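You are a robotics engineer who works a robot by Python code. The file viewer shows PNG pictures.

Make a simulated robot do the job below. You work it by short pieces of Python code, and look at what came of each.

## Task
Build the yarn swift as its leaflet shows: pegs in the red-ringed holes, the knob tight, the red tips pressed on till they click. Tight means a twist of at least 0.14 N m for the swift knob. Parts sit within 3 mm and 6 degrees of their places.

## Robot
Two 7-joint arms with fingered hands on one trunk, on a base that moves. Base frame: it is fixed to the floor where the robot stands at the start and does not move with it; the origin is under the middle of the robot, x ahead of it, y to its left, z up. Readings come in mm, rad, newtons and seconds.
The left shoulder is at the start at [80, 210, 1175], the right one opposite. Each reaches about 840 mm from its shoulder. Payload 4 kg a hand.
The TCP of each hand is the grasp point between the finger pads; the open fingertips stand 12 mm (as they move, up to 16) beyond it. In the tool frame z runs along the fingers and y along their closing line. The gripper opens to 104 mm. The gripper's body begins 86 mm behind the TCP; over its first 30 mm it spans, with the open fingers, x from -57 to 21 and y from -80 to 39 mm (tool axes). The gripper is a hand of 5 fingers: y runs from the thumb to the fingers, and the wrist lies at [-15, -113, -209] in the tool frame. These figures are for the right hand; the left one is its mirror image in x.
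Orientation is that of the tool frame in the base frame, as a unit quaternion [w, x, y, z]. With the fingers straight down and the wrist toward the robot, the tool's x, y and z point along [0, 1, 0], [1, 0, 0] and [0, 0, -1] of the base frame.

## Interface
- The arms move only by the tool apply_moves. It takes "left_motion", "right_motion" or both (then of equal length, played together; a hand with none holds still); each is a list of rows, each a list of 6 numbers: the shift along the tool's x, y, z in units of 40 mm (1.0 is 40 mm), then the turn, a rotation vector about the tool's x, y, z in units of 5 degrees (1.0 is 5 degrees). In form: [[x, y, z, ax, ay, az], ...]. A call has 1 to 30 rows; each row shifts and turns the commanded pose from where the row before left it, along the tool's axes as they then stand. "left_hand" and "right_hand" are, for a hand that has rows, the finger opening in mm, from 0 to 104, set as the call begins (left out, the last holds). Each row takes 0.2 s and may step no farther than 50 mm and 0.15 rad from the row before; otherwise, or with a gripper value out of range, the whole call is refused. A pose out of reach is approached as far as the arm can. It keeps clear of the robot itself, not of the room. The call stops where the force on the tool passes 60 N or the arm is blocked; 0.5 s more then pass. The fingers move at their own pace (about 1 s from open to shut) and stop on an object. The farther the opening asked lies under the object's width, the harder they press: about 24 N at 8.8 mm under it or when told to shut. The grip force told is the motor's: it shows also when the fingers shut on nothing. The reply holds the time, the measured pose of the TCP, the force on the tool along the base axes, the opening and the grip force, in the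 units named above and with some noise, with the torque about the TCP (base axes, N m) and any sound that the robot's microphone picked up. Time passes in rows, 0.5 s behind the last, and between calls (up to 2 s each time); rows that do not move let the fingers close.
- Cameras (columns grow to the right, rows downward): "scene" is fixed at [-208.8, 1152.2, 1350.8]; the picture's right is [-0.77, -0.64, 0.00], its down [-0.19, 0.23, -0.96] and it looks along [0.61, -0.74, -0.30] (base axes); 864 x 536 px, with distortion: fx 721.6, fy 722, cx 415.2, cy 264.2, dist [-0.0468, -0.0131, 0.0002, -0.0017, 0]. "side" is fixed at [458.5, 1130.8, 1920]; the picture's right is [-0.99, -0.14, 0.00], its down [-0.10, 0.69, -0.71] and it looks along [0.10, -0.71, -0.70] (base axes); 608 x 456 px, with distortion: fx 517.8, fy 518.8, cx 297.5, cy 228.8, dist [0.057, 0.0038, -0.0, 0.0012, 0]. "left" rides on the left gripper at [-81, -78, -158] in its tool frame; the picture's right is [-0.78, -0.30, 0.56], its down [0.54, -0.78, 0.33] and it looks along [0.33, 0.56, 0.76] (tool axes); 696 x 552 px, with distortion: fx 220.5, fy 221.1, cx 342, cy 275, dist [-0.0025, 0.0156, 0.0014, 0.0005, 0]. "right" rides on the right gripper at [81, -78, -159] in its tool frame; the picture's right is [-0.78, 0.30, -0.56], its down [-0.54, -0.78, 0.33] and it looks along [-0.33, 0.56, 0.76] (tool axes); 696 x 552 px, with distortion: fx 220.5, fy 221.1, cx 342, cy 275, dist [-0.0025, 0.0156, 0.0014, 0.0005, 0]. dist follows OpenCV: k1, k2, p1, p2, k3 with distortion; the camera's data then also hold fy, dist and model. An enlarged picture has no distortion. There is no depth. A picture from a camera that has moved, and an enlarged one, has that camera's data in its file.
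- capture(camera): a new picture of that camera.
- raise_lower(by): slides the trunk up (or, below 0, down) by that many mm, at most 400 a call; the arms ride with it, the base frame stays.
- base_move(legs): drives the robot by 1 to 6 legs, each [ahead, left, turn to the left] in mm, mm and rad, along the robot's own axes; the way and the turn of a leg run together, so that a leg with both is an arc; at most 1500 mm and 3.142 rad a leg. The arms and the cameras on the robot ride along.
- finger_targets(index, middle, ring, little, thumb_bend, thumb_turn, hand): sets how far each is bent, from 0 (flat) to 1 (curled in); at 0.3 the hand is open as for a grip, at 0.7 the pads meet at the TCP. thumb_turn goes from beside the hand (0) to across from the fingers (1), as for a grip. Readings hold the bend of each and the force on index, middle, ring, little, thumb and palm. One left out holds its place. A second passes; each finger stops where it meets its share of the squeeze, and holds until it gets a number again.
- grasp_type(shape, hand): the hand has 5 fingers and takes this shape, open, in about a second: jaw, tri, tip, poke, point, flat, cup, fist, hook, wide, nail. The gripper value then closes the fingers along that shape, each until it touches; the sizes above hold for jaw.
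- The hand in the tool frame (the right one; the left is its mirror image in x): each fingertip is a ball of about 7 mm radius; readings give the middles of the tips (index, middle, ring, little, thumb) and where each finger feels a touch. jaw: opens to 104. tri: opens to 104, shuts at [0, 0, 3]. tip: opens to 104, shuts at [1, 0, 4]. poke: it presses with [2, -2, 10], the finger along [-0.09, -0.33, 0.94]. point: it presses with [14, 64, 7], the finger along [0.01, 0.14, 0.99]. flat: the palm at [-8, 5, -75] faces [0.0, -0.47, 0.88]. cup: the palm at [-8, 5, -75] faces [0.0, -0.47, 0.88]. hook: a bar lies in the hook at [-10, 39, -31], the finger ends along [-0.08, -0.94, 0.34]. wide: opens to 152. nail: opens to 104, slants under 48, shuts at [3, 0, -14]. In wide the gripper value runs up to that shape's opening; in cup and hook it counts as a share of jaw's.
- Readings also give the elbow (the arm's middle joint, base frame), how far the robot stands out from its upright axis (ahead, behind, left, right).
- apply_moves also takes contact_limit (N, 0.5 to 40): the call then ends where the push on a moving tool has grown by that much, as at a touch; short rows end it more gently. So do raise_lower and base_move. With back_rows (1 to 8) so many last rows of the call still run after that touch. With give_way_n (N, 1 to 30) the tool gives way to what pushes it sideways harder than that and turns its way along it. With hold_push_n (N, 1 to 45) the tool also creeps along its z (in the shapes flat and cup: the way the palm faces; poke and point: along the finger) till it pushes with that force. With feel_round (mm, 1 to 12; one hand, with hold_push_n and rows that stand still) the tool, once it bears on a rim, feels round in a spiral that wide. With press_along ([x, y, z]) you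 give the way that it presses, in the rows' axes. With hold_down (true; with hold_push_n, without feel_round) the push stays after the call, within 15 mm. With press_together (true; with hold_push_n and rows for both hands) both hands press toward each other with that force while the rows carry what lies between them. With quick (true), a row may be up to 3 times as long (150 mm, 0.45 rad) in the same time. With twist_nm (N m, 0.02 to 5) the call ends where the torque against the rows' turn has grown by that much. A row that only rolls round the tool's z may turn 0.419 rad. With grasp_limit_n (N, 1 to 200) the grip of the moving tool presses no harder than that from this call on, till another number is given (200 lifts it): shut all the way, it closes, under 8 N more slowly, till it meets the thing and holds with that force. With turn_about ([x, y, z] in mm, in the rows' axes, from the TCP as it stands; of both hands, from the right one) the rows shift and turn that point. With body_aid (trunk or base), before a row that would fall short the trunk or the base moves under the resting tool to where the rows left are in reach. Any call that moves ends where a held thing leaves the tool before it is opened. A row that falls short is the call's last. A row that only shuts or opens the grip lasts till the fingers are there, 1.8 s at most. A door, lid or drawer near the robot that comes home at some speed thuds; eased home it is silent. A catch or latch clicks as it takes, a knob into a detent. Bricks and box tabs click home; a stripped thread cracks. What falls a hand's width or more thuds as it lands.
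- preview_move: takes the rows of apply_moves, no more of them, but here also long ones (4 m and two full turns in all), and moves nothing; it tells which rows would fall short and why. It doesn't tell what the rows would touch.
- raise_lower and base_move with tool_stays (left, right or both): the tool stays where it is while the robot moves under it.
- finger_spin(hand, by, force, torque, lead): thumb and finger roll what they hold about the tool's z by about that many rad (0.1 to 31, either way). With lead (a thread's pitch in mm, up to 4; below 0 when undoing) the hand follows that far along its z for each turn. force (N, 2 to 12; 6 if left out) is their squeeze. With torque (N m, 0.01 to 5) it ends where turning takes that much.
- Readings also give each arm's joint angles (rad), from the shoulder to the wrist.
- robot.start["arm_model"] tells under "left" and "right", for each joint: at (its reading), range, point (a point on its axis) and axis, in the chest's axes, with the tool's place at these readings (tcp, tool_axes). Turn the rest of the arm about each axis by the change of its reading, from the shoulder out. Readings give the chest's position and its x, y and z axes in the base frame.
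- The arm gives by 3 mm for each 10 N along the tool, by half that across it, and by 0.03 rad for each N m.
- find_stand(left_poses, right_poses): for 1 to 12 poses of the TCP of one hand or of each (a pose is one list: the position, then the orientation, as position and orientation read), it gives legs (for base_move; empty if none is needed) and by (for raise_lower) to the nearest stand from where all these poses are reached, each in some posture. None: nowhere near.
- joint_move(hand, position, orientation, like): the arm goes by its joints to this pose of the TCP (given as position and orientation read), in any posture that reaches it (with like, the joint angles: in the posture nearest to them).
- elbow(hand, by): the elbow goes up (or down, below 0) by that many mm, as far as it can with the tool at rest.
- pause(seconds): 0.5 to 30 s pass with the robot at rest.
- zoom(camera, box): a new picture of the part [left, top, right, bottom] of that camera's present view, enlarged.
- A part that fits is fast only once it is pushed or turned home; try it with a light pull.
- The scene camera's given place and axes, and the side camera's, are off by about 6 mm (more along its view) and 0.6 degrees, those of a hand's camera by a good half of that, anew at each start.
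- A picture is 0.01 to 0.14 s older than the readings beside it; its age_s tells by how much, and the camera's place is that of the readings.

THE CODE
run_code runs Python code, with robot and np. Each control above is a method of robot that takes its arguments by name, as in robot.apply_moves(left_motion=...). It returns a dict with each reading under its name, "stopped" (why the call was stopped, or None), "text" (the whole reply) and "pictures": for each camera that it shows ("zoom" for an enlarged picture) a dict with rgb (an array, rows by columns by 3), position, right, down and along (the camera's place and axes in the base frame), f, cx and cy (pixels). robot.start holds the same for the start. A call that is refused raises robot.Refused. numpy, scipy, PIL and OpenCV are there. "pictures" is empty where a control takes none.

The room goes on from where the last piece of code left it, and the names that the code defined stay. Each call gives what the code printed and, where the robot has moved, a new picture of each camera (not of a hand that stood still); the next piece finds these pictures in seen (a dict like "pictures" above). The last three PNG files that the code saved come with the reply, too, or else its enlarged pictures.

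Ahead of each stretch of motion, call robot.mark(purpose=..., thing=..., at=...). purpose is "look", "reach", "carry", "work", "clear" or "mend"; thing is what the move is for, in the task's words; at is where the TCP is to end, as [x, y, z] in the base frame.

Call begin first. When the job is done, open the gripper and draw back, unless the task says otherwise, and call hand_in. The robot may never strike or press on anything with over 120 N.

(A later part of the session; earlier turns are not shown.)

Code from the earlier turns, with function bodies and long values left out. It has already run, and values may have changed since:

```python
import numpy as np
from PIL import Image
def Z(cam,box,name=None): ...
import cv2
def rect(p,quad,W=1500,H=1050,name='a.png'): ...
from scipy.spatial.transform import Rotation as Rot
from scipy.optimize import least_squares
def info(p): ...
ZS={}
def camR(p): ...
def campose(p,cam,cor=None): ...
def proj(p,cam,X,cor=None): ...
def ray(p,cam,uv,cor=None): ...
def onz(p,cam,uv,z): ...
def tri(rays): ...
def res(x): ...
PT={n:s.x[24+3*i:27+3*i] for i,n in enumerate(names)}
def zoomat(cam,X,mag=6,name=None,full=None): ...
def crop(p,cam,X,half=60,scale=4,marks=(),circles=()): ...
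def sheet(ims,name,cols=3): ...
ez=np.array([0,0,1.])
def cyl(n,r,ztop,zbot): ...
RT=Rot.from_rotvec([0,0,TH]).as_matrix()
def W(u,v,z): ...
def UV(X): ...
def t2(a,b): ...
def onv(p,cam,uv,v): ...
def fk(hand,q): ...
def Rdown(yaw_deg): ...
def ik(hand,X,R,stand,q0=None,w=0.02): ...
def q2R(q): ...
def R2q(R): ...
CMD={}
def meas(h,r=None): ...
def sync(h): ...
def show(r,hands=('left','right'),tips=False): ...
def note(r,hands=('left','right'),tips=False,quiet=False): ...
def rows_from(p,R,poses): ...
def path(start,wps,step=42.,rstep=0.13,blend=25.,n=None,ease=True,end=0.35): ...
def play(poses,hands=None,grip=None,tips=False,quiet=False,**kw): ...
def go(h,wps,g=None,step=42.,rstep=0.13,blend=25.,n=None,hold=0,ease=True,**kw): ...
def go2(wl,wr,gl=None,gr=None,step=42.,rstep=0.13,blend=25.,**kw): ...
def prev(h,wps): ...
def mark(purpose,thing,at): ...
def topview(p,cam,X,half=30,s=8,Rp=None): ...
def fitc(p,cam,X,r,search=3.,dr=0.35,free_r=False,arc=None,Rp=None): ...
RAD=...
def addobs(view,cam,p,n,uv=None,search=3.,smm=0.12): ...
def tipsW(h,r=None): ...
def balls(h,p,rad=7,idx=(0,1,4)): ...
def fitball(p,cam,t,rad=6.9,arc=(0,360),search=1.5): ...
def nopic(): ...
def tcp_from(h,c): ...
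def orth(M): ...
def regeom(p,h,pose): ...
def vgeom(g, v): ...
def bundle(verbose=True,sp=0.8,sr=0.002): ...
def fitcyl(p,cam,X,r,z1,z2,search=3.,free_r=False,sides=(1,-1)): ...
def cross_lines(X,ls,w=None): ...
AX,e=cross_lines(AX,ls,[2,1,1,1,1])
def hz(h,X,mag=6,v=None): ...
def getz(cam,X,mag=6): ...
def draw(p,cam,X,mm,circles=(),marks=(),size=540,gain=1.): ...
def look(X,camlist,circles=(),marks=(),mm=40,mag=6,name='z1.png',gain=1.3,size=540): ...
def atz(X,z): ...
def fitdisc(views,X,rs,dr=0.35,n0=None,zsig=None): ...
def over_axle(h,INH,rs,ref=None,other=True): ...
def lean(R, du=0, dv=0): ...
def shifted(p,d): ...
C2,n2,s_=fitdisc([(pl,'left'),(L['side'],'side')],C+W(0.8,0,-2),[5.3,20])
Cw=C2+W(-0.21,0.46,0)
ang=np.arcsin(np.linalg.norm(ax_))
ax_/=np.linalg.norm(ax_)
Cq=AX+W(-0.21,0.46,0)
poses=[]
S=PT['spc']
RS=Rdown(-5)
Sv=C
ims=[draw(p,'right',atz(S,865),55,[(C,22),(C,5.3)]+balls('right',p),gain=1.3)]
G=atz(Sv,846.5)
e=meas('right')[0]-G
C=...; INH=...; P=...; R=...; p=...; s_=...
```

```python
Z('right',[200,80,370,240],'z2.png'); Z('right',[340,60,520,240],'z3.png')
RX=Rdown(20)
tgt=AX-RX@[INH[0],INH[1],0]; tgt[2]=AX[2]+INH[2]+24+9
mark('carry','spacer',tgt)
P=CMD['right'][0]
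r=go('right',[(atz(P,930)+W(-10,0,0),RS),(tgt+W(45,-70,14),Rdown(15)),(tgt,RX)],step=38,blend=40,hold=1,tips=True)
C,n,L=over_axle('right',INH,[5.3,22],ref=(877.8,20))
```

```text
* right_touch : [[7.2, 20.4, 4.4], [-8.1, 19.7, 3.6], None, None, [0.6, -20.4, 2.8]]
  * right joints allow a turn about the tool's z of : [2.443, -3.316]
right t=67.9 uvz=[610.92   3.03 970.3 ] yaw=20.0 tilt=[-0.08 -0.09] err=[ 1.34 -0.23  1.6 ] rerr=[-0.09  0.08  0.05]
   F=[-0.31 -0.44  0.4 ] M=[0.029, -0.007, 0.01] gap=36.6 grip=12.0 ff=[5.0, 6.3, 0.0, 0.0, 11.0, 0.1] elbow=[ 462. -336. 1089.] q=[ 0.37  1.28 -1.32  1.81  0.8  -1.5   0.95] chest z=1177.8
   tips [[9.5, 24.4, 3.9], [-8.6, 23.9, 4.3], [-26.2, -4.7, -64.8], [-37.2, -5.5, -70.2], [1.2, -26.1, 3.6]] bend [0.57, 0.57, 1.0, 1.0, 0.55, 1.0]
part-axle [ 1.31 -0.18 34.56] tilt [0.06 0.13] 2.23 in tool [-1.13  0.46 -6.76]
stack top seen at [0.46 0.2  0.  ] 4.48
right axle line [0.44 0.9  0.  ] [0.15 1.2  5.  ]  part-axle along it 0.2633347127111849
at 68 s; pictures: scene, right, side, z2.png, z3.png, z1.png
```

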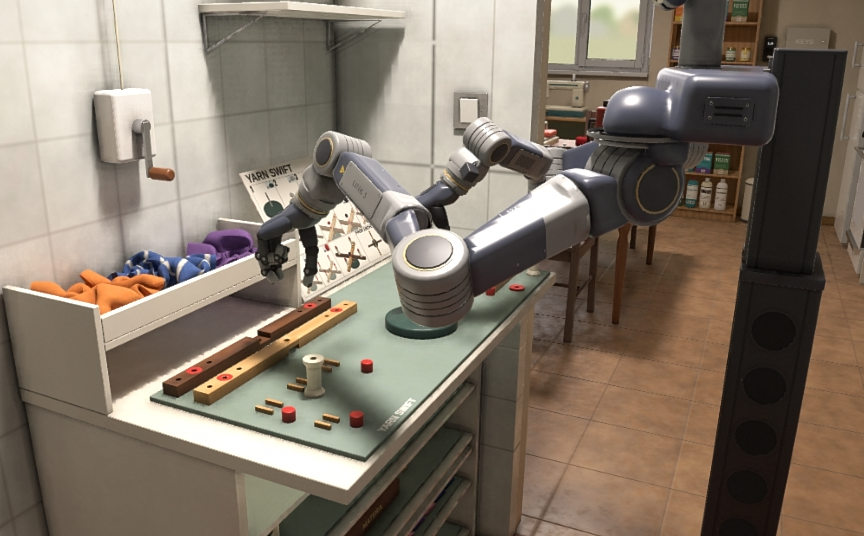

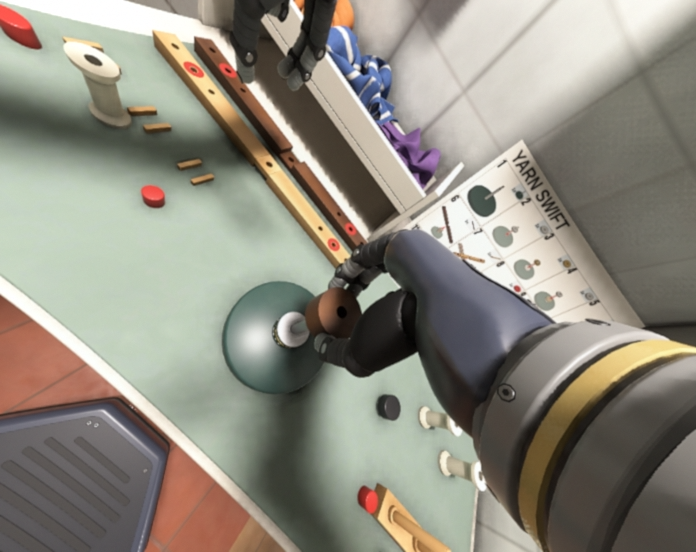

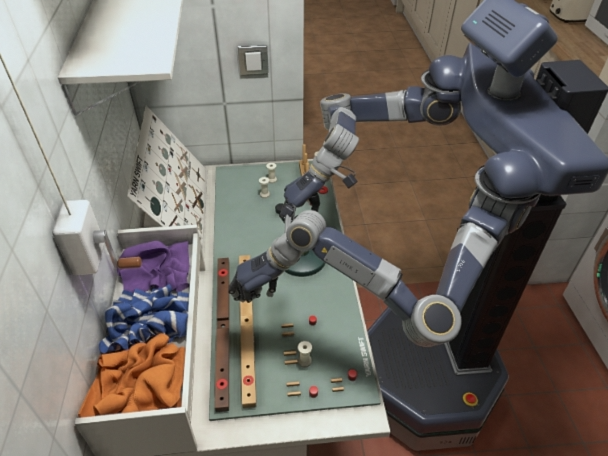

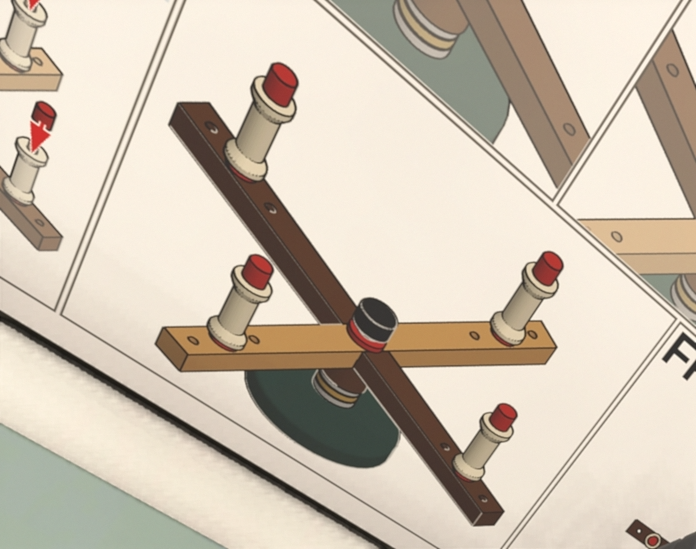

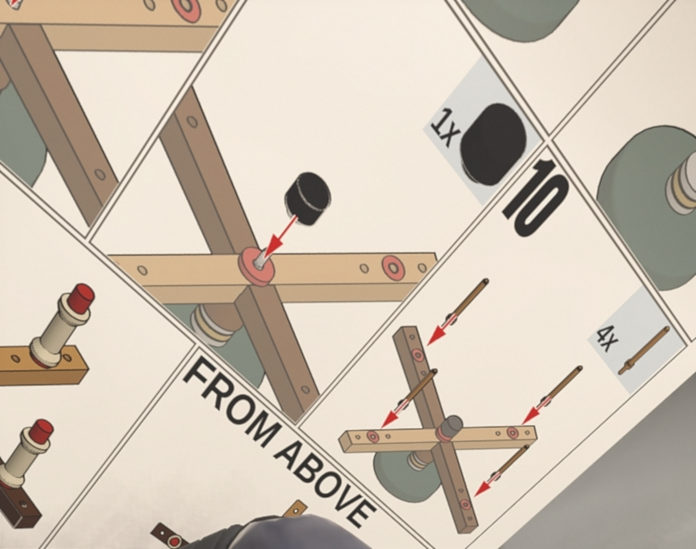

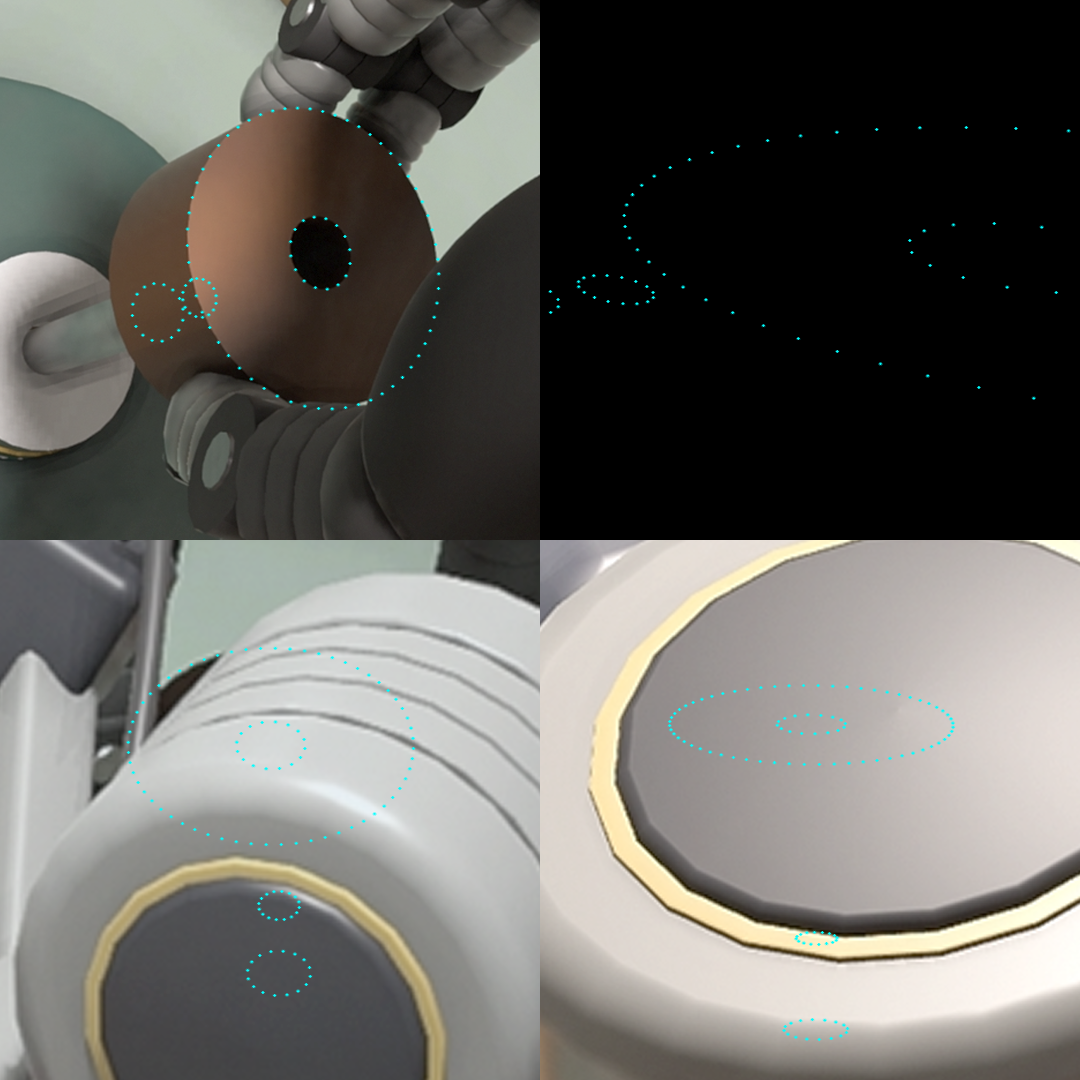

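```python
sync('right'); P,R=CMD['right']; Q=P+W(-0.85,0.35,0)
mark('carry','spacer',atz(Q,895))
poses=[(atz(Q,z),RX) for z in (966,961,956,950,944,938,925,910,900,896,893)]
r=play({'right':poses},contact_limit=5,tips=True)
```

```text
* right_touch : [[6.8, 20.3, 3.6], [-7.8, 19.5, 3.7], None, None, [-0.2, -20.7, 2.9]]
  * right joints allow a turn about the tool's z of : [2.269, -3.491]
right t=71.6 uvz=[610.67   3.71 893.7 ] yaw=20.0 tilt=[ 0.09 -0.08] err=[0.6  0.33 0.7 ] rerr=[-0.08 -0.09  0.05]
   F=[0.12 0.49 4.3 ] M=[-0.022, -0.005, -0.02] gap=36.6 grip=12.0 ff=[5.1, 7.0, 0.1, 0.0, 11.6, 0.0] elbow=[ 445. -338. 1048.] q=[ 0.42  1.12 -1.49  1.78  0.61 -1.36  0.97] chest z=1178.8
   tips [[9.5, 24.4, 3.9], [-8.6, 23.9, 4.3], [-26.2, -4.7, -64.8], [-37.2, -5.5, -70.2], [0.2, -26.3, 2.8]] bend [0.57, 0.57, 1.0, 1.0, 0.55, 1.0]
at 72 s; pictures: scene, right, side
```

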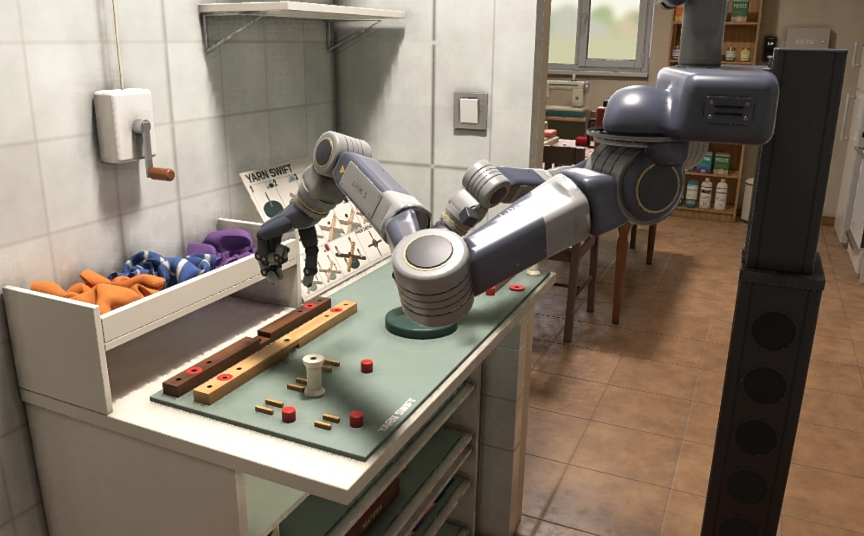

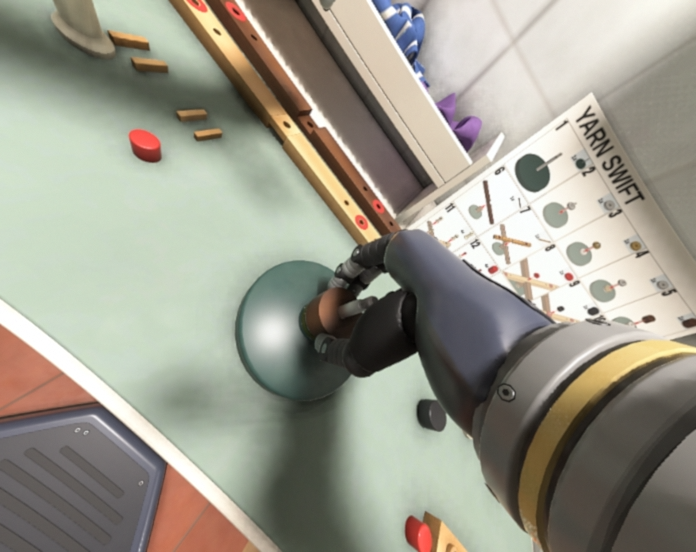

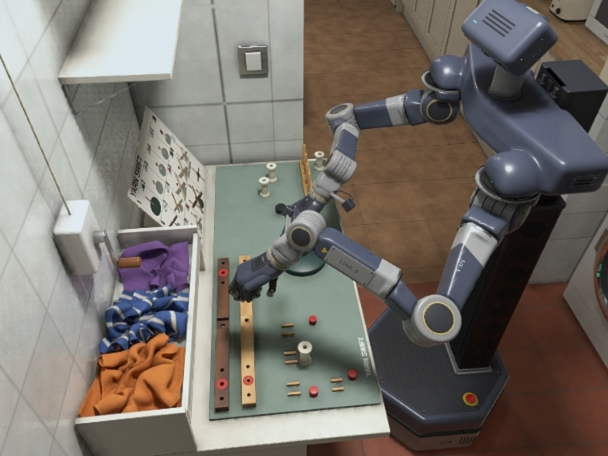

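```python
pl=getz('left',W(850,80,900),3.0)
Image.fromarray(pl['rgb']).save('z1.png'); ZS['tray_l']=pl
pr=getz('right',W(880,40,920),3.5); Image.fromarray(pr['rgb']).save('z2.png'); ZS['tray_r']=pr
p=getz('left',W(800,215,850),5)
tv=topview(p,'left',W(801,215,849.9),half=55,s=9)
for k in range(-5,6):
    cv2.line(tv,(0,495+90*k),(12,495+90*k),(0,0,255),1); cv2.line(tv,(495+90*k,0),(495+90*k,12),(0,0,255),1)
Image.fromarray(tv).save('z3.png')
```

```text
at 72 s; pictures: z1.png, z2.png, z3.png
```

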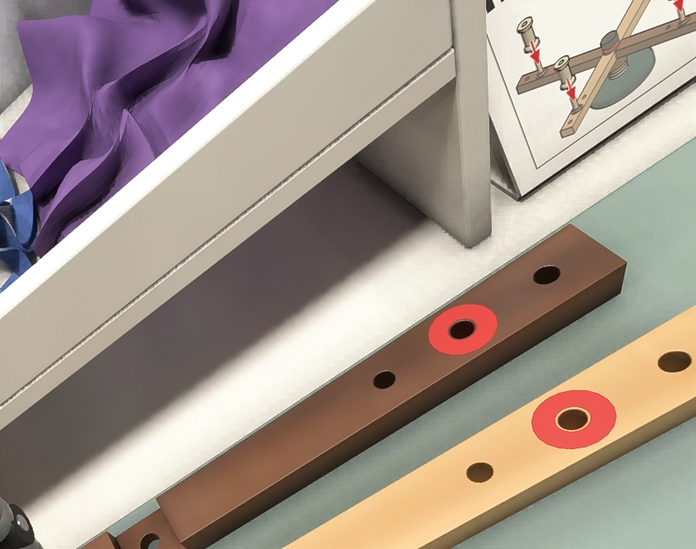

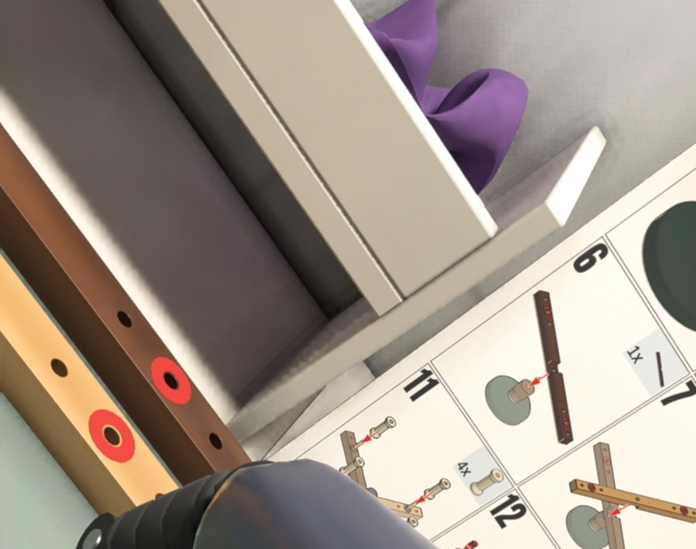

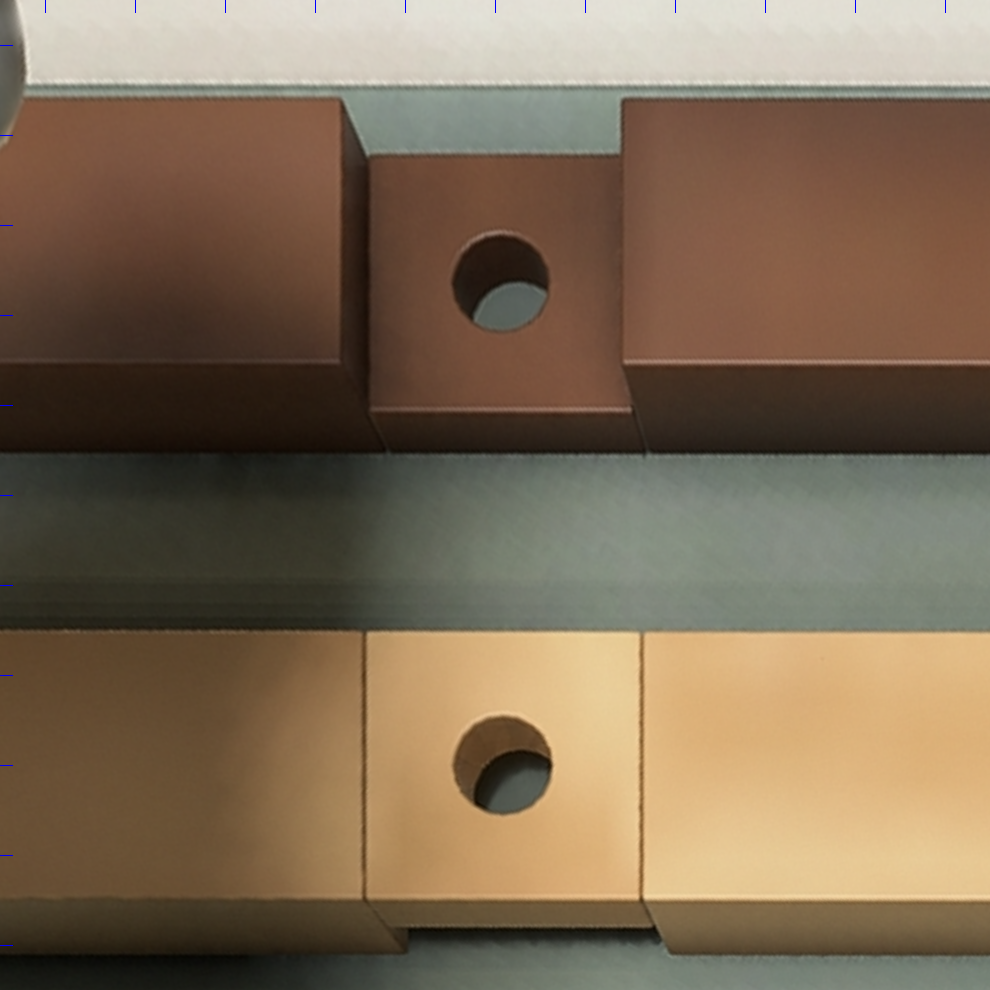

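```python
for a,b in[((456,78),(381,315)),((454,48),(404,300)),((472,248),(228,425))]:
    print(UV(tri([ray(ZS['tray_l'],'left',a),ray(ZS['tray_r'],'right',b)])))
o,d=ray(ZS['tray_r'],'right',(497,233)); o,d=UV(o),UV(d); print(o+d*(881-o[0])/d[0])
for X,y in[((513,-284,822),-80),((513,-284,822),-65),((610,2,925),0)]:
    print(ik('right',W(*X),Rdown(y),(130,0,0,1176),q0=np.array([1.0,0.8,-1.5,2.0,0.2,-1.5,1.5])))
DC=(PT['d2']+PT['d5'])/2; LC=PT['lc']; print(UV(DC),UV(LC))
P,R=CMD['right']
mark('clear','spacer',W(500,-290,1040))
play({'right':[(P+[0,0,1],R),(P+[0,0,2],R)]},grip={'right':58},quiet=True)
r=go('right',[(atz(P,990),R),(W(500,-290,1040),Rdown(0))],step=40,blend=25)
mark('reach','dark arm',W(812,244,885))
r=note(robot.grasp_type(shape='jaw',hand='left'),('left',),quiet=True)
sync('left')
r=go('left',[(W(765,240,915),Rdown(0)),(W(815,243,876),Rdown(0))],g=42,step=20,blend=40,hold=1,tips=True)
```

```text
[879.63  17.24 921.28]
[881.33  16.44 931.73]
[875.54  17.09 831.9 ]
[881.    17.68 971.22]
(array([ 0.84,  1.41, -2.06,  1.93,  0.9 , -1.75,  2.62]), np.float64(0.0032869260171536257), array([ 392.52, -442.92, 1136.73]))
(array([ 0.96,  1.34, -2.06,  2.02,  0.67, -1.71,  2.37]), np.float64(0.0024033061157605787), array([ 361.14, -460.95, 1117.61]))
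(array([ 0.29,  1.47, -1.65,  1.76,  0.81, -1.47,  1.53]), np.float64(0.00045443460034629636), array([ 488.29, -313.2 , 1148.9 ]))
[830.5  216.8  849.98] [771.18 214.38 849.92]
  * right joints allow a turn about the tool's z of : [0.873, -2.618]
right t=77.3 uvz=[ 498.17 -289.56 1037.6 ] yaw=-0.1 tilt=[-0.16  0.02] err=[-1.83  0.44 -2.4 ] rerr=[ 0.02  0.16 -0.1 ]
   F=[-1.09 -0.25  0.8 ] M=[0.051, -0.002, -0.02] gap=56.9 grip=0.0 ff=[0.0, 0.1, 0.0, 0.0, 0.0, 0.1] elbow=[ 228. -493. 1071.] q=[ 1.44  1.24 -1.    2.29  1.24 -1.71  0.62] chest z=1177.2
  * left joints allow a turn about the tool's z of : [1.047, -1.396]
left t=80.5 uvz=[812.67 244.92 875.8 ] yaw=-0.1 tilt=[ 0.16 -0.02] err=[-2.33  1.92 -0.2 ] rerr=[-0.02 -0.16 -0.1 ]
   F=[-0.1  -0.39 -0.4 ] M=[0.005, -0.022, 0.01] gap=41.3 grip=0.0 ff=[0.1, 0.1, 0.0, 0.0, 0.0, 0.1] elbow=[ 420.  374. 1055.] q=[ 0.6   1.16 -1.22  1.04  0.8  -1.04  0.41] chest z=1178.2
   tips [[-6.4, 28.5, 4.0], [10.7, 29.0, 4.2], [26.8, 29.0, -0.1], [41.8, 31.3, -12.1], [0.6, -28.6, 2.5]] bend [0.54, 0.54, 0.54, 0.54, 0.55, 1.0]
at 80 s; pictures: scene, right, left, side
```

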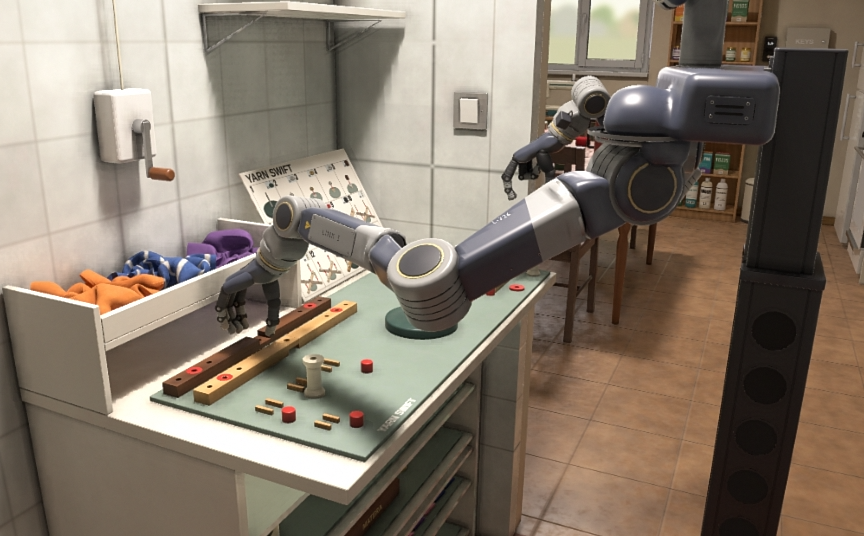

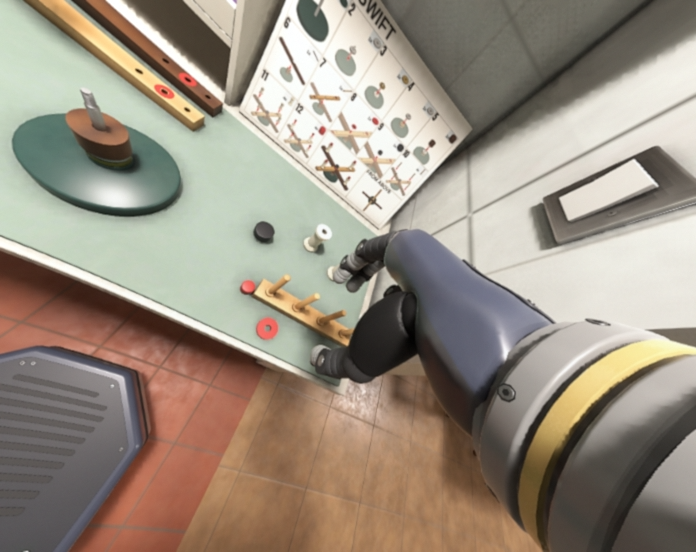

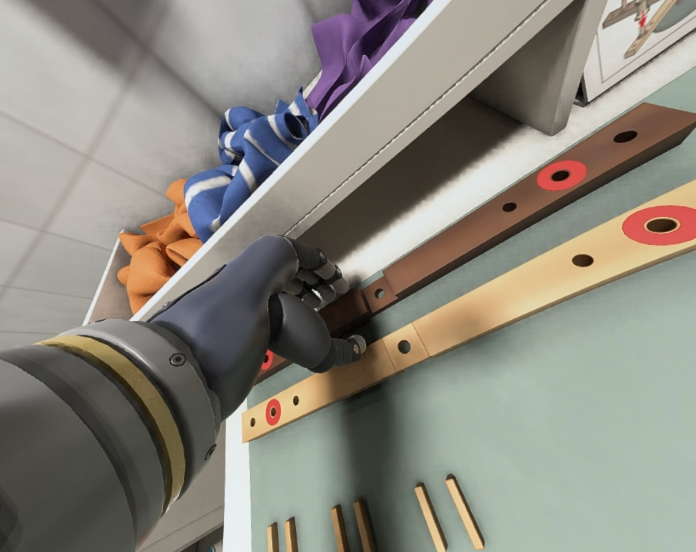

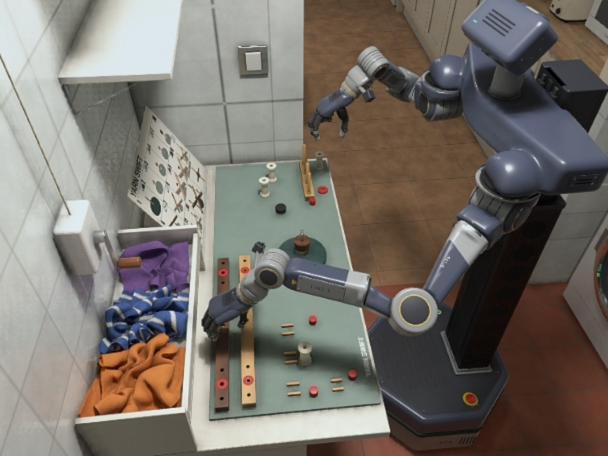

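```python
P,R=meas('left')
grid=[P+R@[5,y,z] for y in(30,40,50,60) for z in(0,-20,-40,-60,-80,-100)]
ims=[]
for cam in('side','scene'):
    p=getz(cam,P+R@[5,20,-45],5); ims.append(draw(p,cam,P+R@[5,20,-45],75,marks=grid,size=800,gain=1.4))
sheet(ims,'z1.png')
for n in('lc','d5','d4','l5'):
    p=getz('left',PT[n],4); C,s_,_=fitc(p,'left',PT[n],RAD[n],search=4); print(n,UV(C-PT[n]),s_)
p=getz('left',DC,5); C,s_,_=fitc(p,'left',atz(DC,840),[5.3],search=4); print('dc',UV(C-DC),s_)
```

```text
lc [-0.95  0.28  0.  ] 3.2130545417133547
d5 [-1.46  0.64  0.  ] 3.0030564338119383
d4 [-1.39  0.54  0.  ] 3.946595866159098
l5 [-1.36  0.84  0.  ] 3.9918296127487274
dc [-1.02  0.21 -9.98] 2.6343717122197887
at 80 s; pictures: z1.png
```

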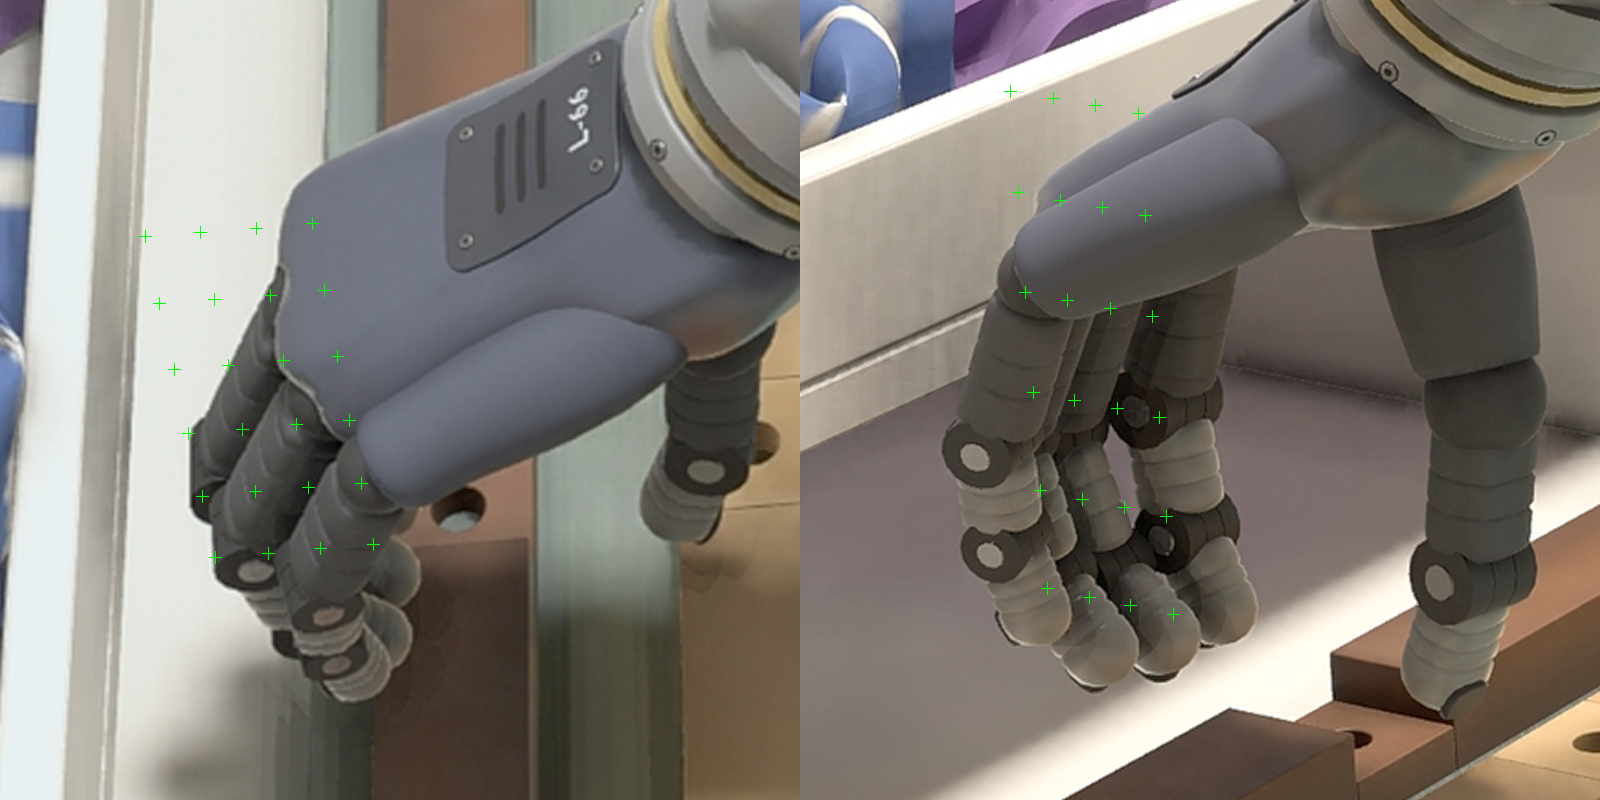

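```python
sync('left')
DCv=DC+W(-1.0,0.25,0)
RG=lean(Rdown(0),dv=-3)
G=atz(DCv,844.3)+W(0,26.5,0)
mark('reach','dark arm',G)
poses=[(G+W(-13,1,28.5),lean(Rdown(0),dv=-4)),(G+W(-5,0,23.5),lean(Rdown(0),dv=-8)),(G+W(-1,0,18),lean(Rdown(0),dv=-8)),(G+W(0,0,10),lean(Rdown(0),dv=-6)),(G+W(0,0,3),lean(Rdown(0),dv=-3.5)),(G,RG),(G,RG)]
r=play({'left':poses},contact_limit=6,tips=True)
```

```text
* left joints allow a turn about the tool's z of : [1.047, -1.396]
left t=82.5 uvz=[828.51 244.03 844.7 ] yaw=-0.1 tilt=[2.97 0.29] err=[-0.99  0.48  0.4 ] rerr=[ 0.3   0.03 -0.09]
   F=[-0.54  0.34  0.  ] M=[-0.017, -0.027, 0.01] gap=41.3 grip=0.0 ff=[0.1, 0.0, 0.0, 0.0, 0.1, 0.0] elbow=[ 424.  367. 1043.] q=[ 0.56  1.12 -1.24  0.95  0.76 -0.9   0.41] chest z=1178.0
   tips [[-6.4, 28.5, 4.0], [10.7, 29.0, 4.2], [26.8, 29.0, -0.1], [41.8, 31.3, -12.1], [0.6, -28.6, 2.5]] bend [0.54, 0.54, 0.54, 0.54, 0.55, 1.0]
at 83 s; pictures: scene, left, side
```

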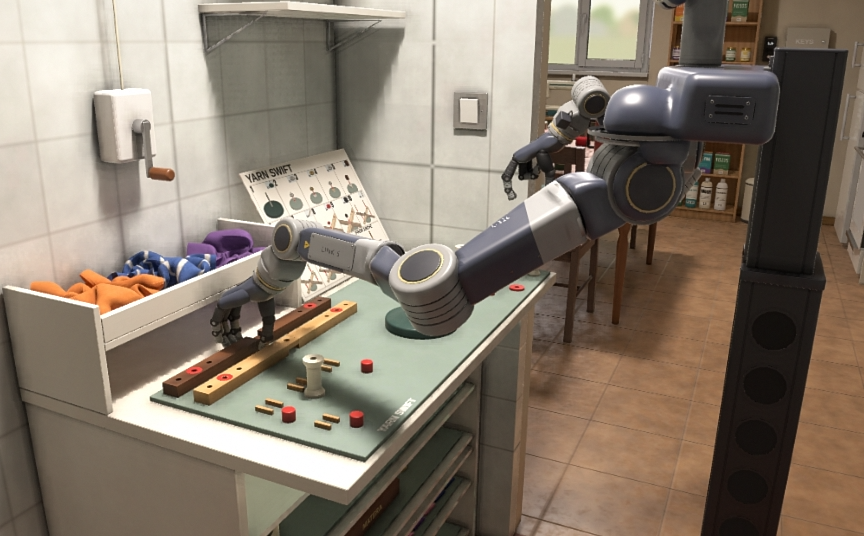

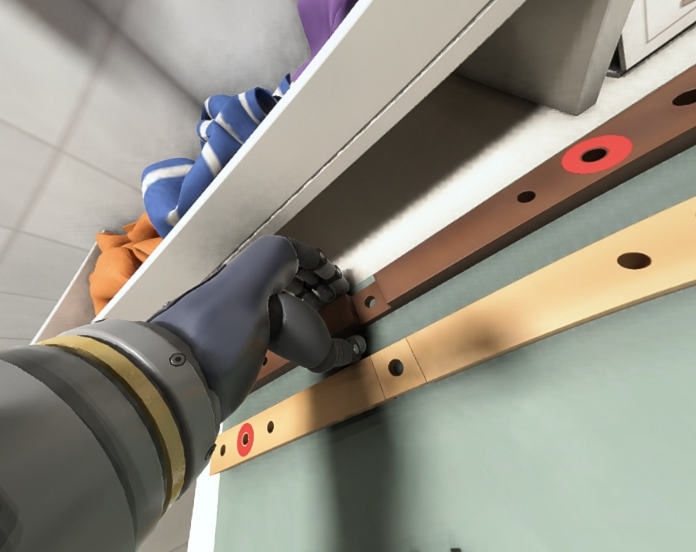

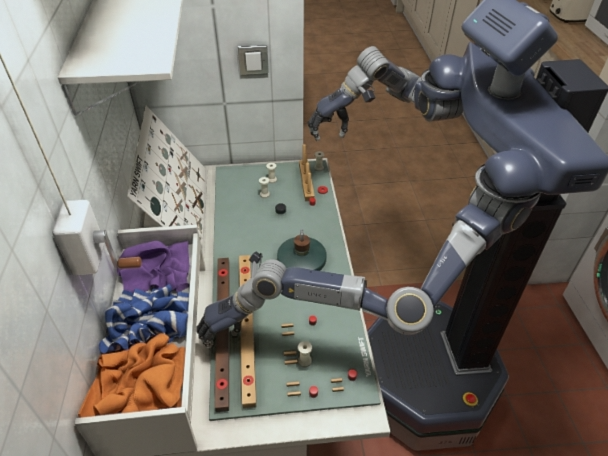

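```python
r=play({'left':[CMD['left']]*2},grip={'left':0},grasp_limit_n=24,tips=True)
HO=np.array([-199.5,-164.6,-129.7,129.7,164.6,199.5])
def barR(yaw,pitch,roll):  # bar frame: y along the bar, z up; yaw 0 = along v
    return RT@Rot.from_euler('ZXY',[yaw,pitch,roll],degrees=True).as_matrix()
def bar_obs(cam,C,Rb,which,dark,search=4,mag=None):
    """which: hole offsets along the bar (0 = centre hole); C = centre of the bar's top face"""
    out=[]
    for s in which:
        X=C+Rb@[0,s,-10 if (s==0 and dark) else 0]
        p=getz(cam,X,mag or (6 if cam in('scene','side') else 5))
        uv=proj(p,cam,X); H,W_=p['rgb'].shape[:2]
        if not(15<uv[0]<W_-15 and 15<uv[1]<H-15): continue
        rr=[5.3] if s==0 else([4.2,12.3] if abs(abs(s)-164.6)<1 else [4.25])
        Xf,sc,_=fitc(p,cam,X,rr,search=search,Rp=Rb)
        if sc>1.5: out.append((info(p),cam,np.array([0,s,-10 if (s==0 and dark) else 0]),proj(p,cam,Xf),0.25*p['f']/np.linalg.norm(X-p['position']),sc))
        else: print('weak',cam,s,round(sc,2))
    return out
def bar_fit(obs,C,ypr,zsig=None):
    def f(x):
        Rb=barR(*x[3:]); c=C+RT@x[:3]
        r=[(proj(g,cam,c+Rb@l)-uv)/sg for g,cam,l,uv,sg,_ in obs]+[[(x[5]-ypr[2])/0.5]]
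        if zsig: r.append([x[2]/zsig])
        return np.concatenate(r)
    s=least_squares(f,np.r_[0,0,0,ypr],loss='soft_l1')
    c=C+RT@s.x[:3]; print('bar centre',UV(c),'yaw,pitch,roll',s.x[3:],'n',len(obs),'maxres',round(np.abs(s.fun).max(),1)); return c,s.x[3:]
ob=bar_obs('left',DCv,barR(0,0,0),[0,-129.7,-164.6],True,search=6)
c,ypr=bar_fit(ob,DCv,[0,0,0],zsig=0.3)
```

```text
* left_mean force : [0.09, 0.22, 0.06]
  * left_touch : [[-6.8, 14.9, 4.1], [10.9, 14.8, 2.8], [28.6, 14.4, 0.2], None, [0.4, -14.6, 3.5]]
  * right_mean force : [-0.05, 0.26, 0.02]
  * left joints allow a turn about the tool's z of : [1.047, -1.396]
left t=84.0 uvz=[829.02 244.01 844.4 ] yaw=-0.1 tilt=[2.97 0.29] err=[-0.48  0.45  0.1 ] rerr=[ 0.3   0.03 -0.09]
   F=[-0.05  0.22  0.2 ] M=[-0.01, 0.002, -0.02] gap=22.9 grip=23.9 ff=[13.2, 5.5, 3.4, 0.1, 22.2, 0.0] elbow=[ 424.  367. 1043.] q=[ 0.56  1.12 -1.24  0.95  0.76 -0.9   0.41] chest z=1178.0
   tips [[-6.5, 19.1, 4.3], [10.1, 19.9, 3.3], [28.0, 18.6, 0.6], [43.5, 17.1, -11.9], [0.2, -20.4, 2.2]] bend [0.61, 0.61, 0.61, 0.64, 0.61, 1.0]
bar centre [829.25 217.83 849.9 ] yaw,pitch,roll [ 1.6   0.21 -0.  ] n 3 maxres 0.4
at 84 s; pictures: scene, left, side, 221_zoom.png, 223_zoom.png, 225_zoom.png
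```

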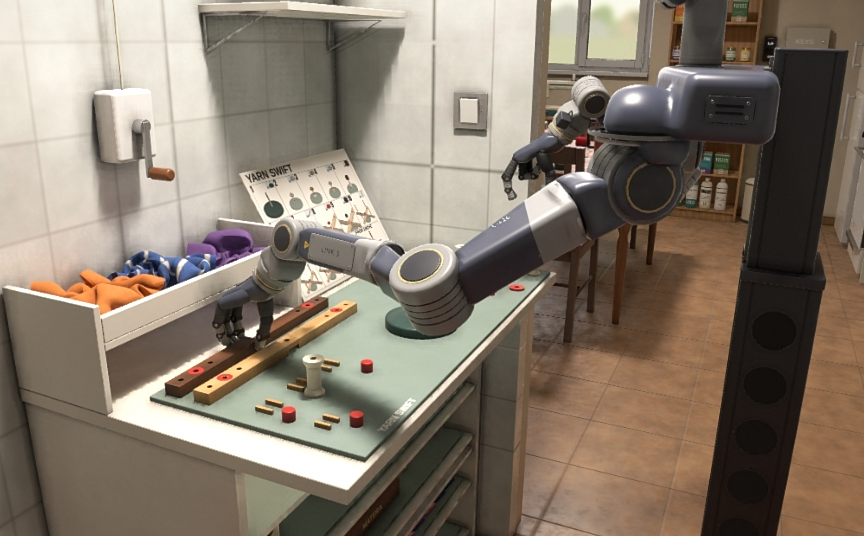

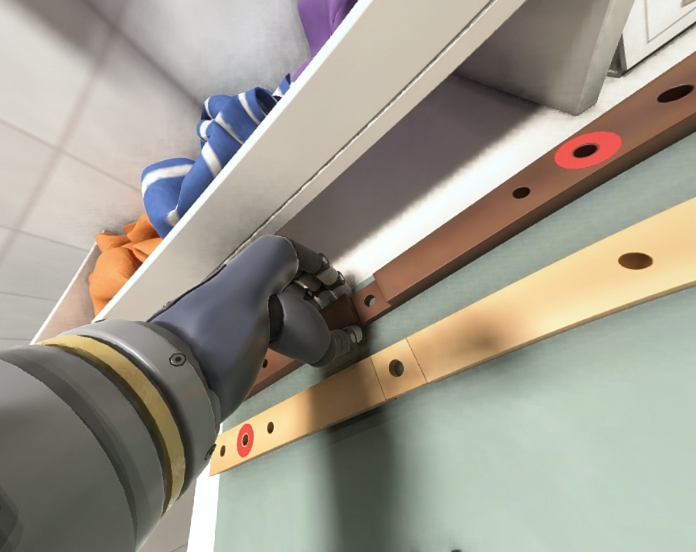

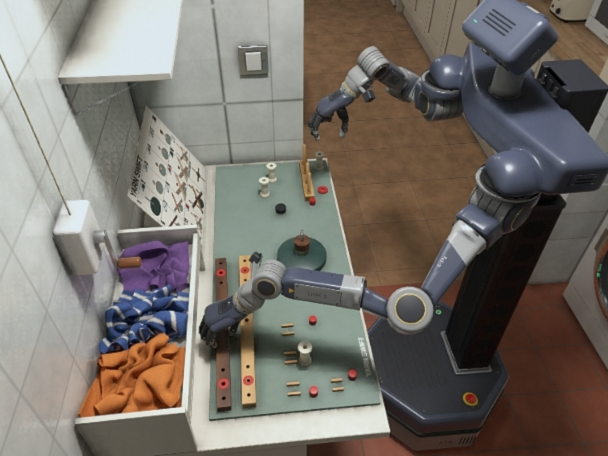

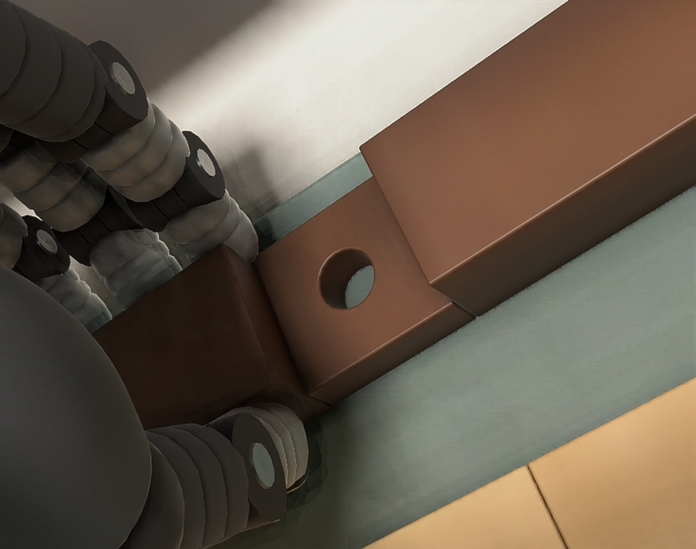

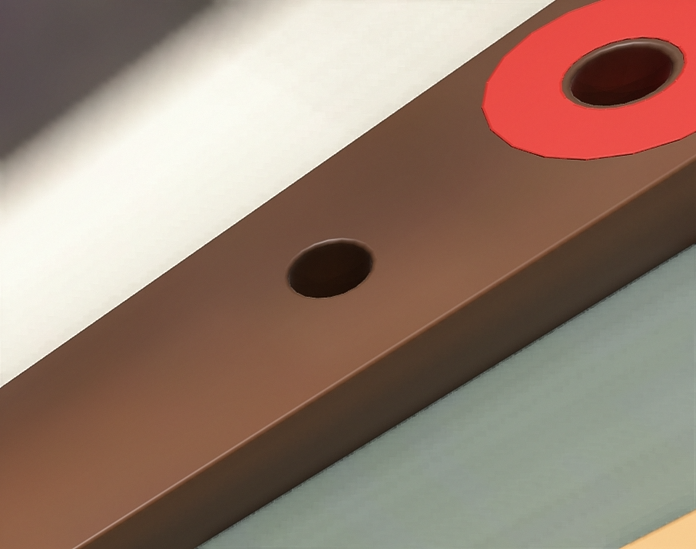

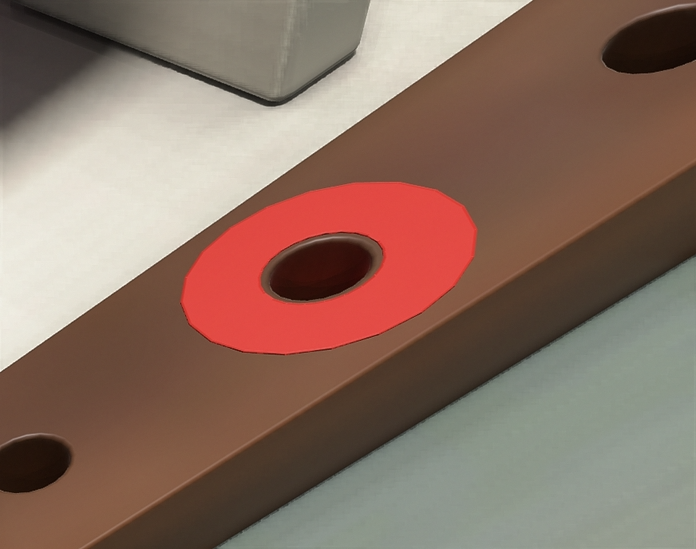

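```python
P,R=meas('left'); BI=(R.T@(c-P),R.T@barR(*ypr))   # bar pose in the tool
def bar_now(h,BI):
    P,R=meas(h); return P+R@BI[0], Rot.from_matrix(RT.T@R@BI[1]).as_euler('ZXY',degrees=True)
def tool_for(BI,C,Rb): R=Rb@BI[1].T; return C-R@BI[0],R
P0_,R0_=CMD['left']
mark('carry','dark arm',atz(AX,970)+W(0,26,0))
r=play({'left':[(P0_+W(-1,0,4),R0_),(P0_+W(-5,0,13),R0_),(P0_+W(-11,0,25),R0_),(P0_+W(-17,0,38),R0_)]})
c,ypr=bar_now('left',BI)
ob=bar_obs('left',c,barR(*ypr),[0,-129.7,-164.6],True,search=6)
c,ypr=bar_fit(ob,c,ypr,zsig=0.7)
P,R=meas('left'); BI=(R.T@(c-P),R.T@barR(*ypr))
sheet([draw(getz('scene',c,2.5),'scene',c,200,size=900)],'z1.png')
```

```text
* left_touch : [[-7.3, 16.1, 3.6], [10.2, 15.1, 2.9], [27.9, 14.4, 0.5], None, [0.1, -14.7, 2.9]]
  * left joints allow a turn about the tool's z of : [1.222, -1.571]
left t=85.4 uvz=[813.76 243.93 882.1 ] yaw=-0.0 tilt=[3.06 0.37] err=[ 1.27  0.38 -0.2 ] rerr=[ 0.37 -0.07  0.  ]
   F=[-0.37  0.6  -1.9 ] M=[-0.002, -0.01, -0.03] gap=22.6 grip=24.0 ff=[13.0, 5.6, 3.3, 0.0, 22.0, 0.1] elbow=[ 415.  383. 1049.] q=[ 0.63  1.15 -1.22  1.1   0.75 -1.02  0.44] chest z=1178.0
bar centre [814.4  216.72 886.71] yaw,pitch,roll [ 2.99  3.15 -0.08] n 3 maxres 1.2
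at 85 s; pictures: scene, left, side, z1.png
```

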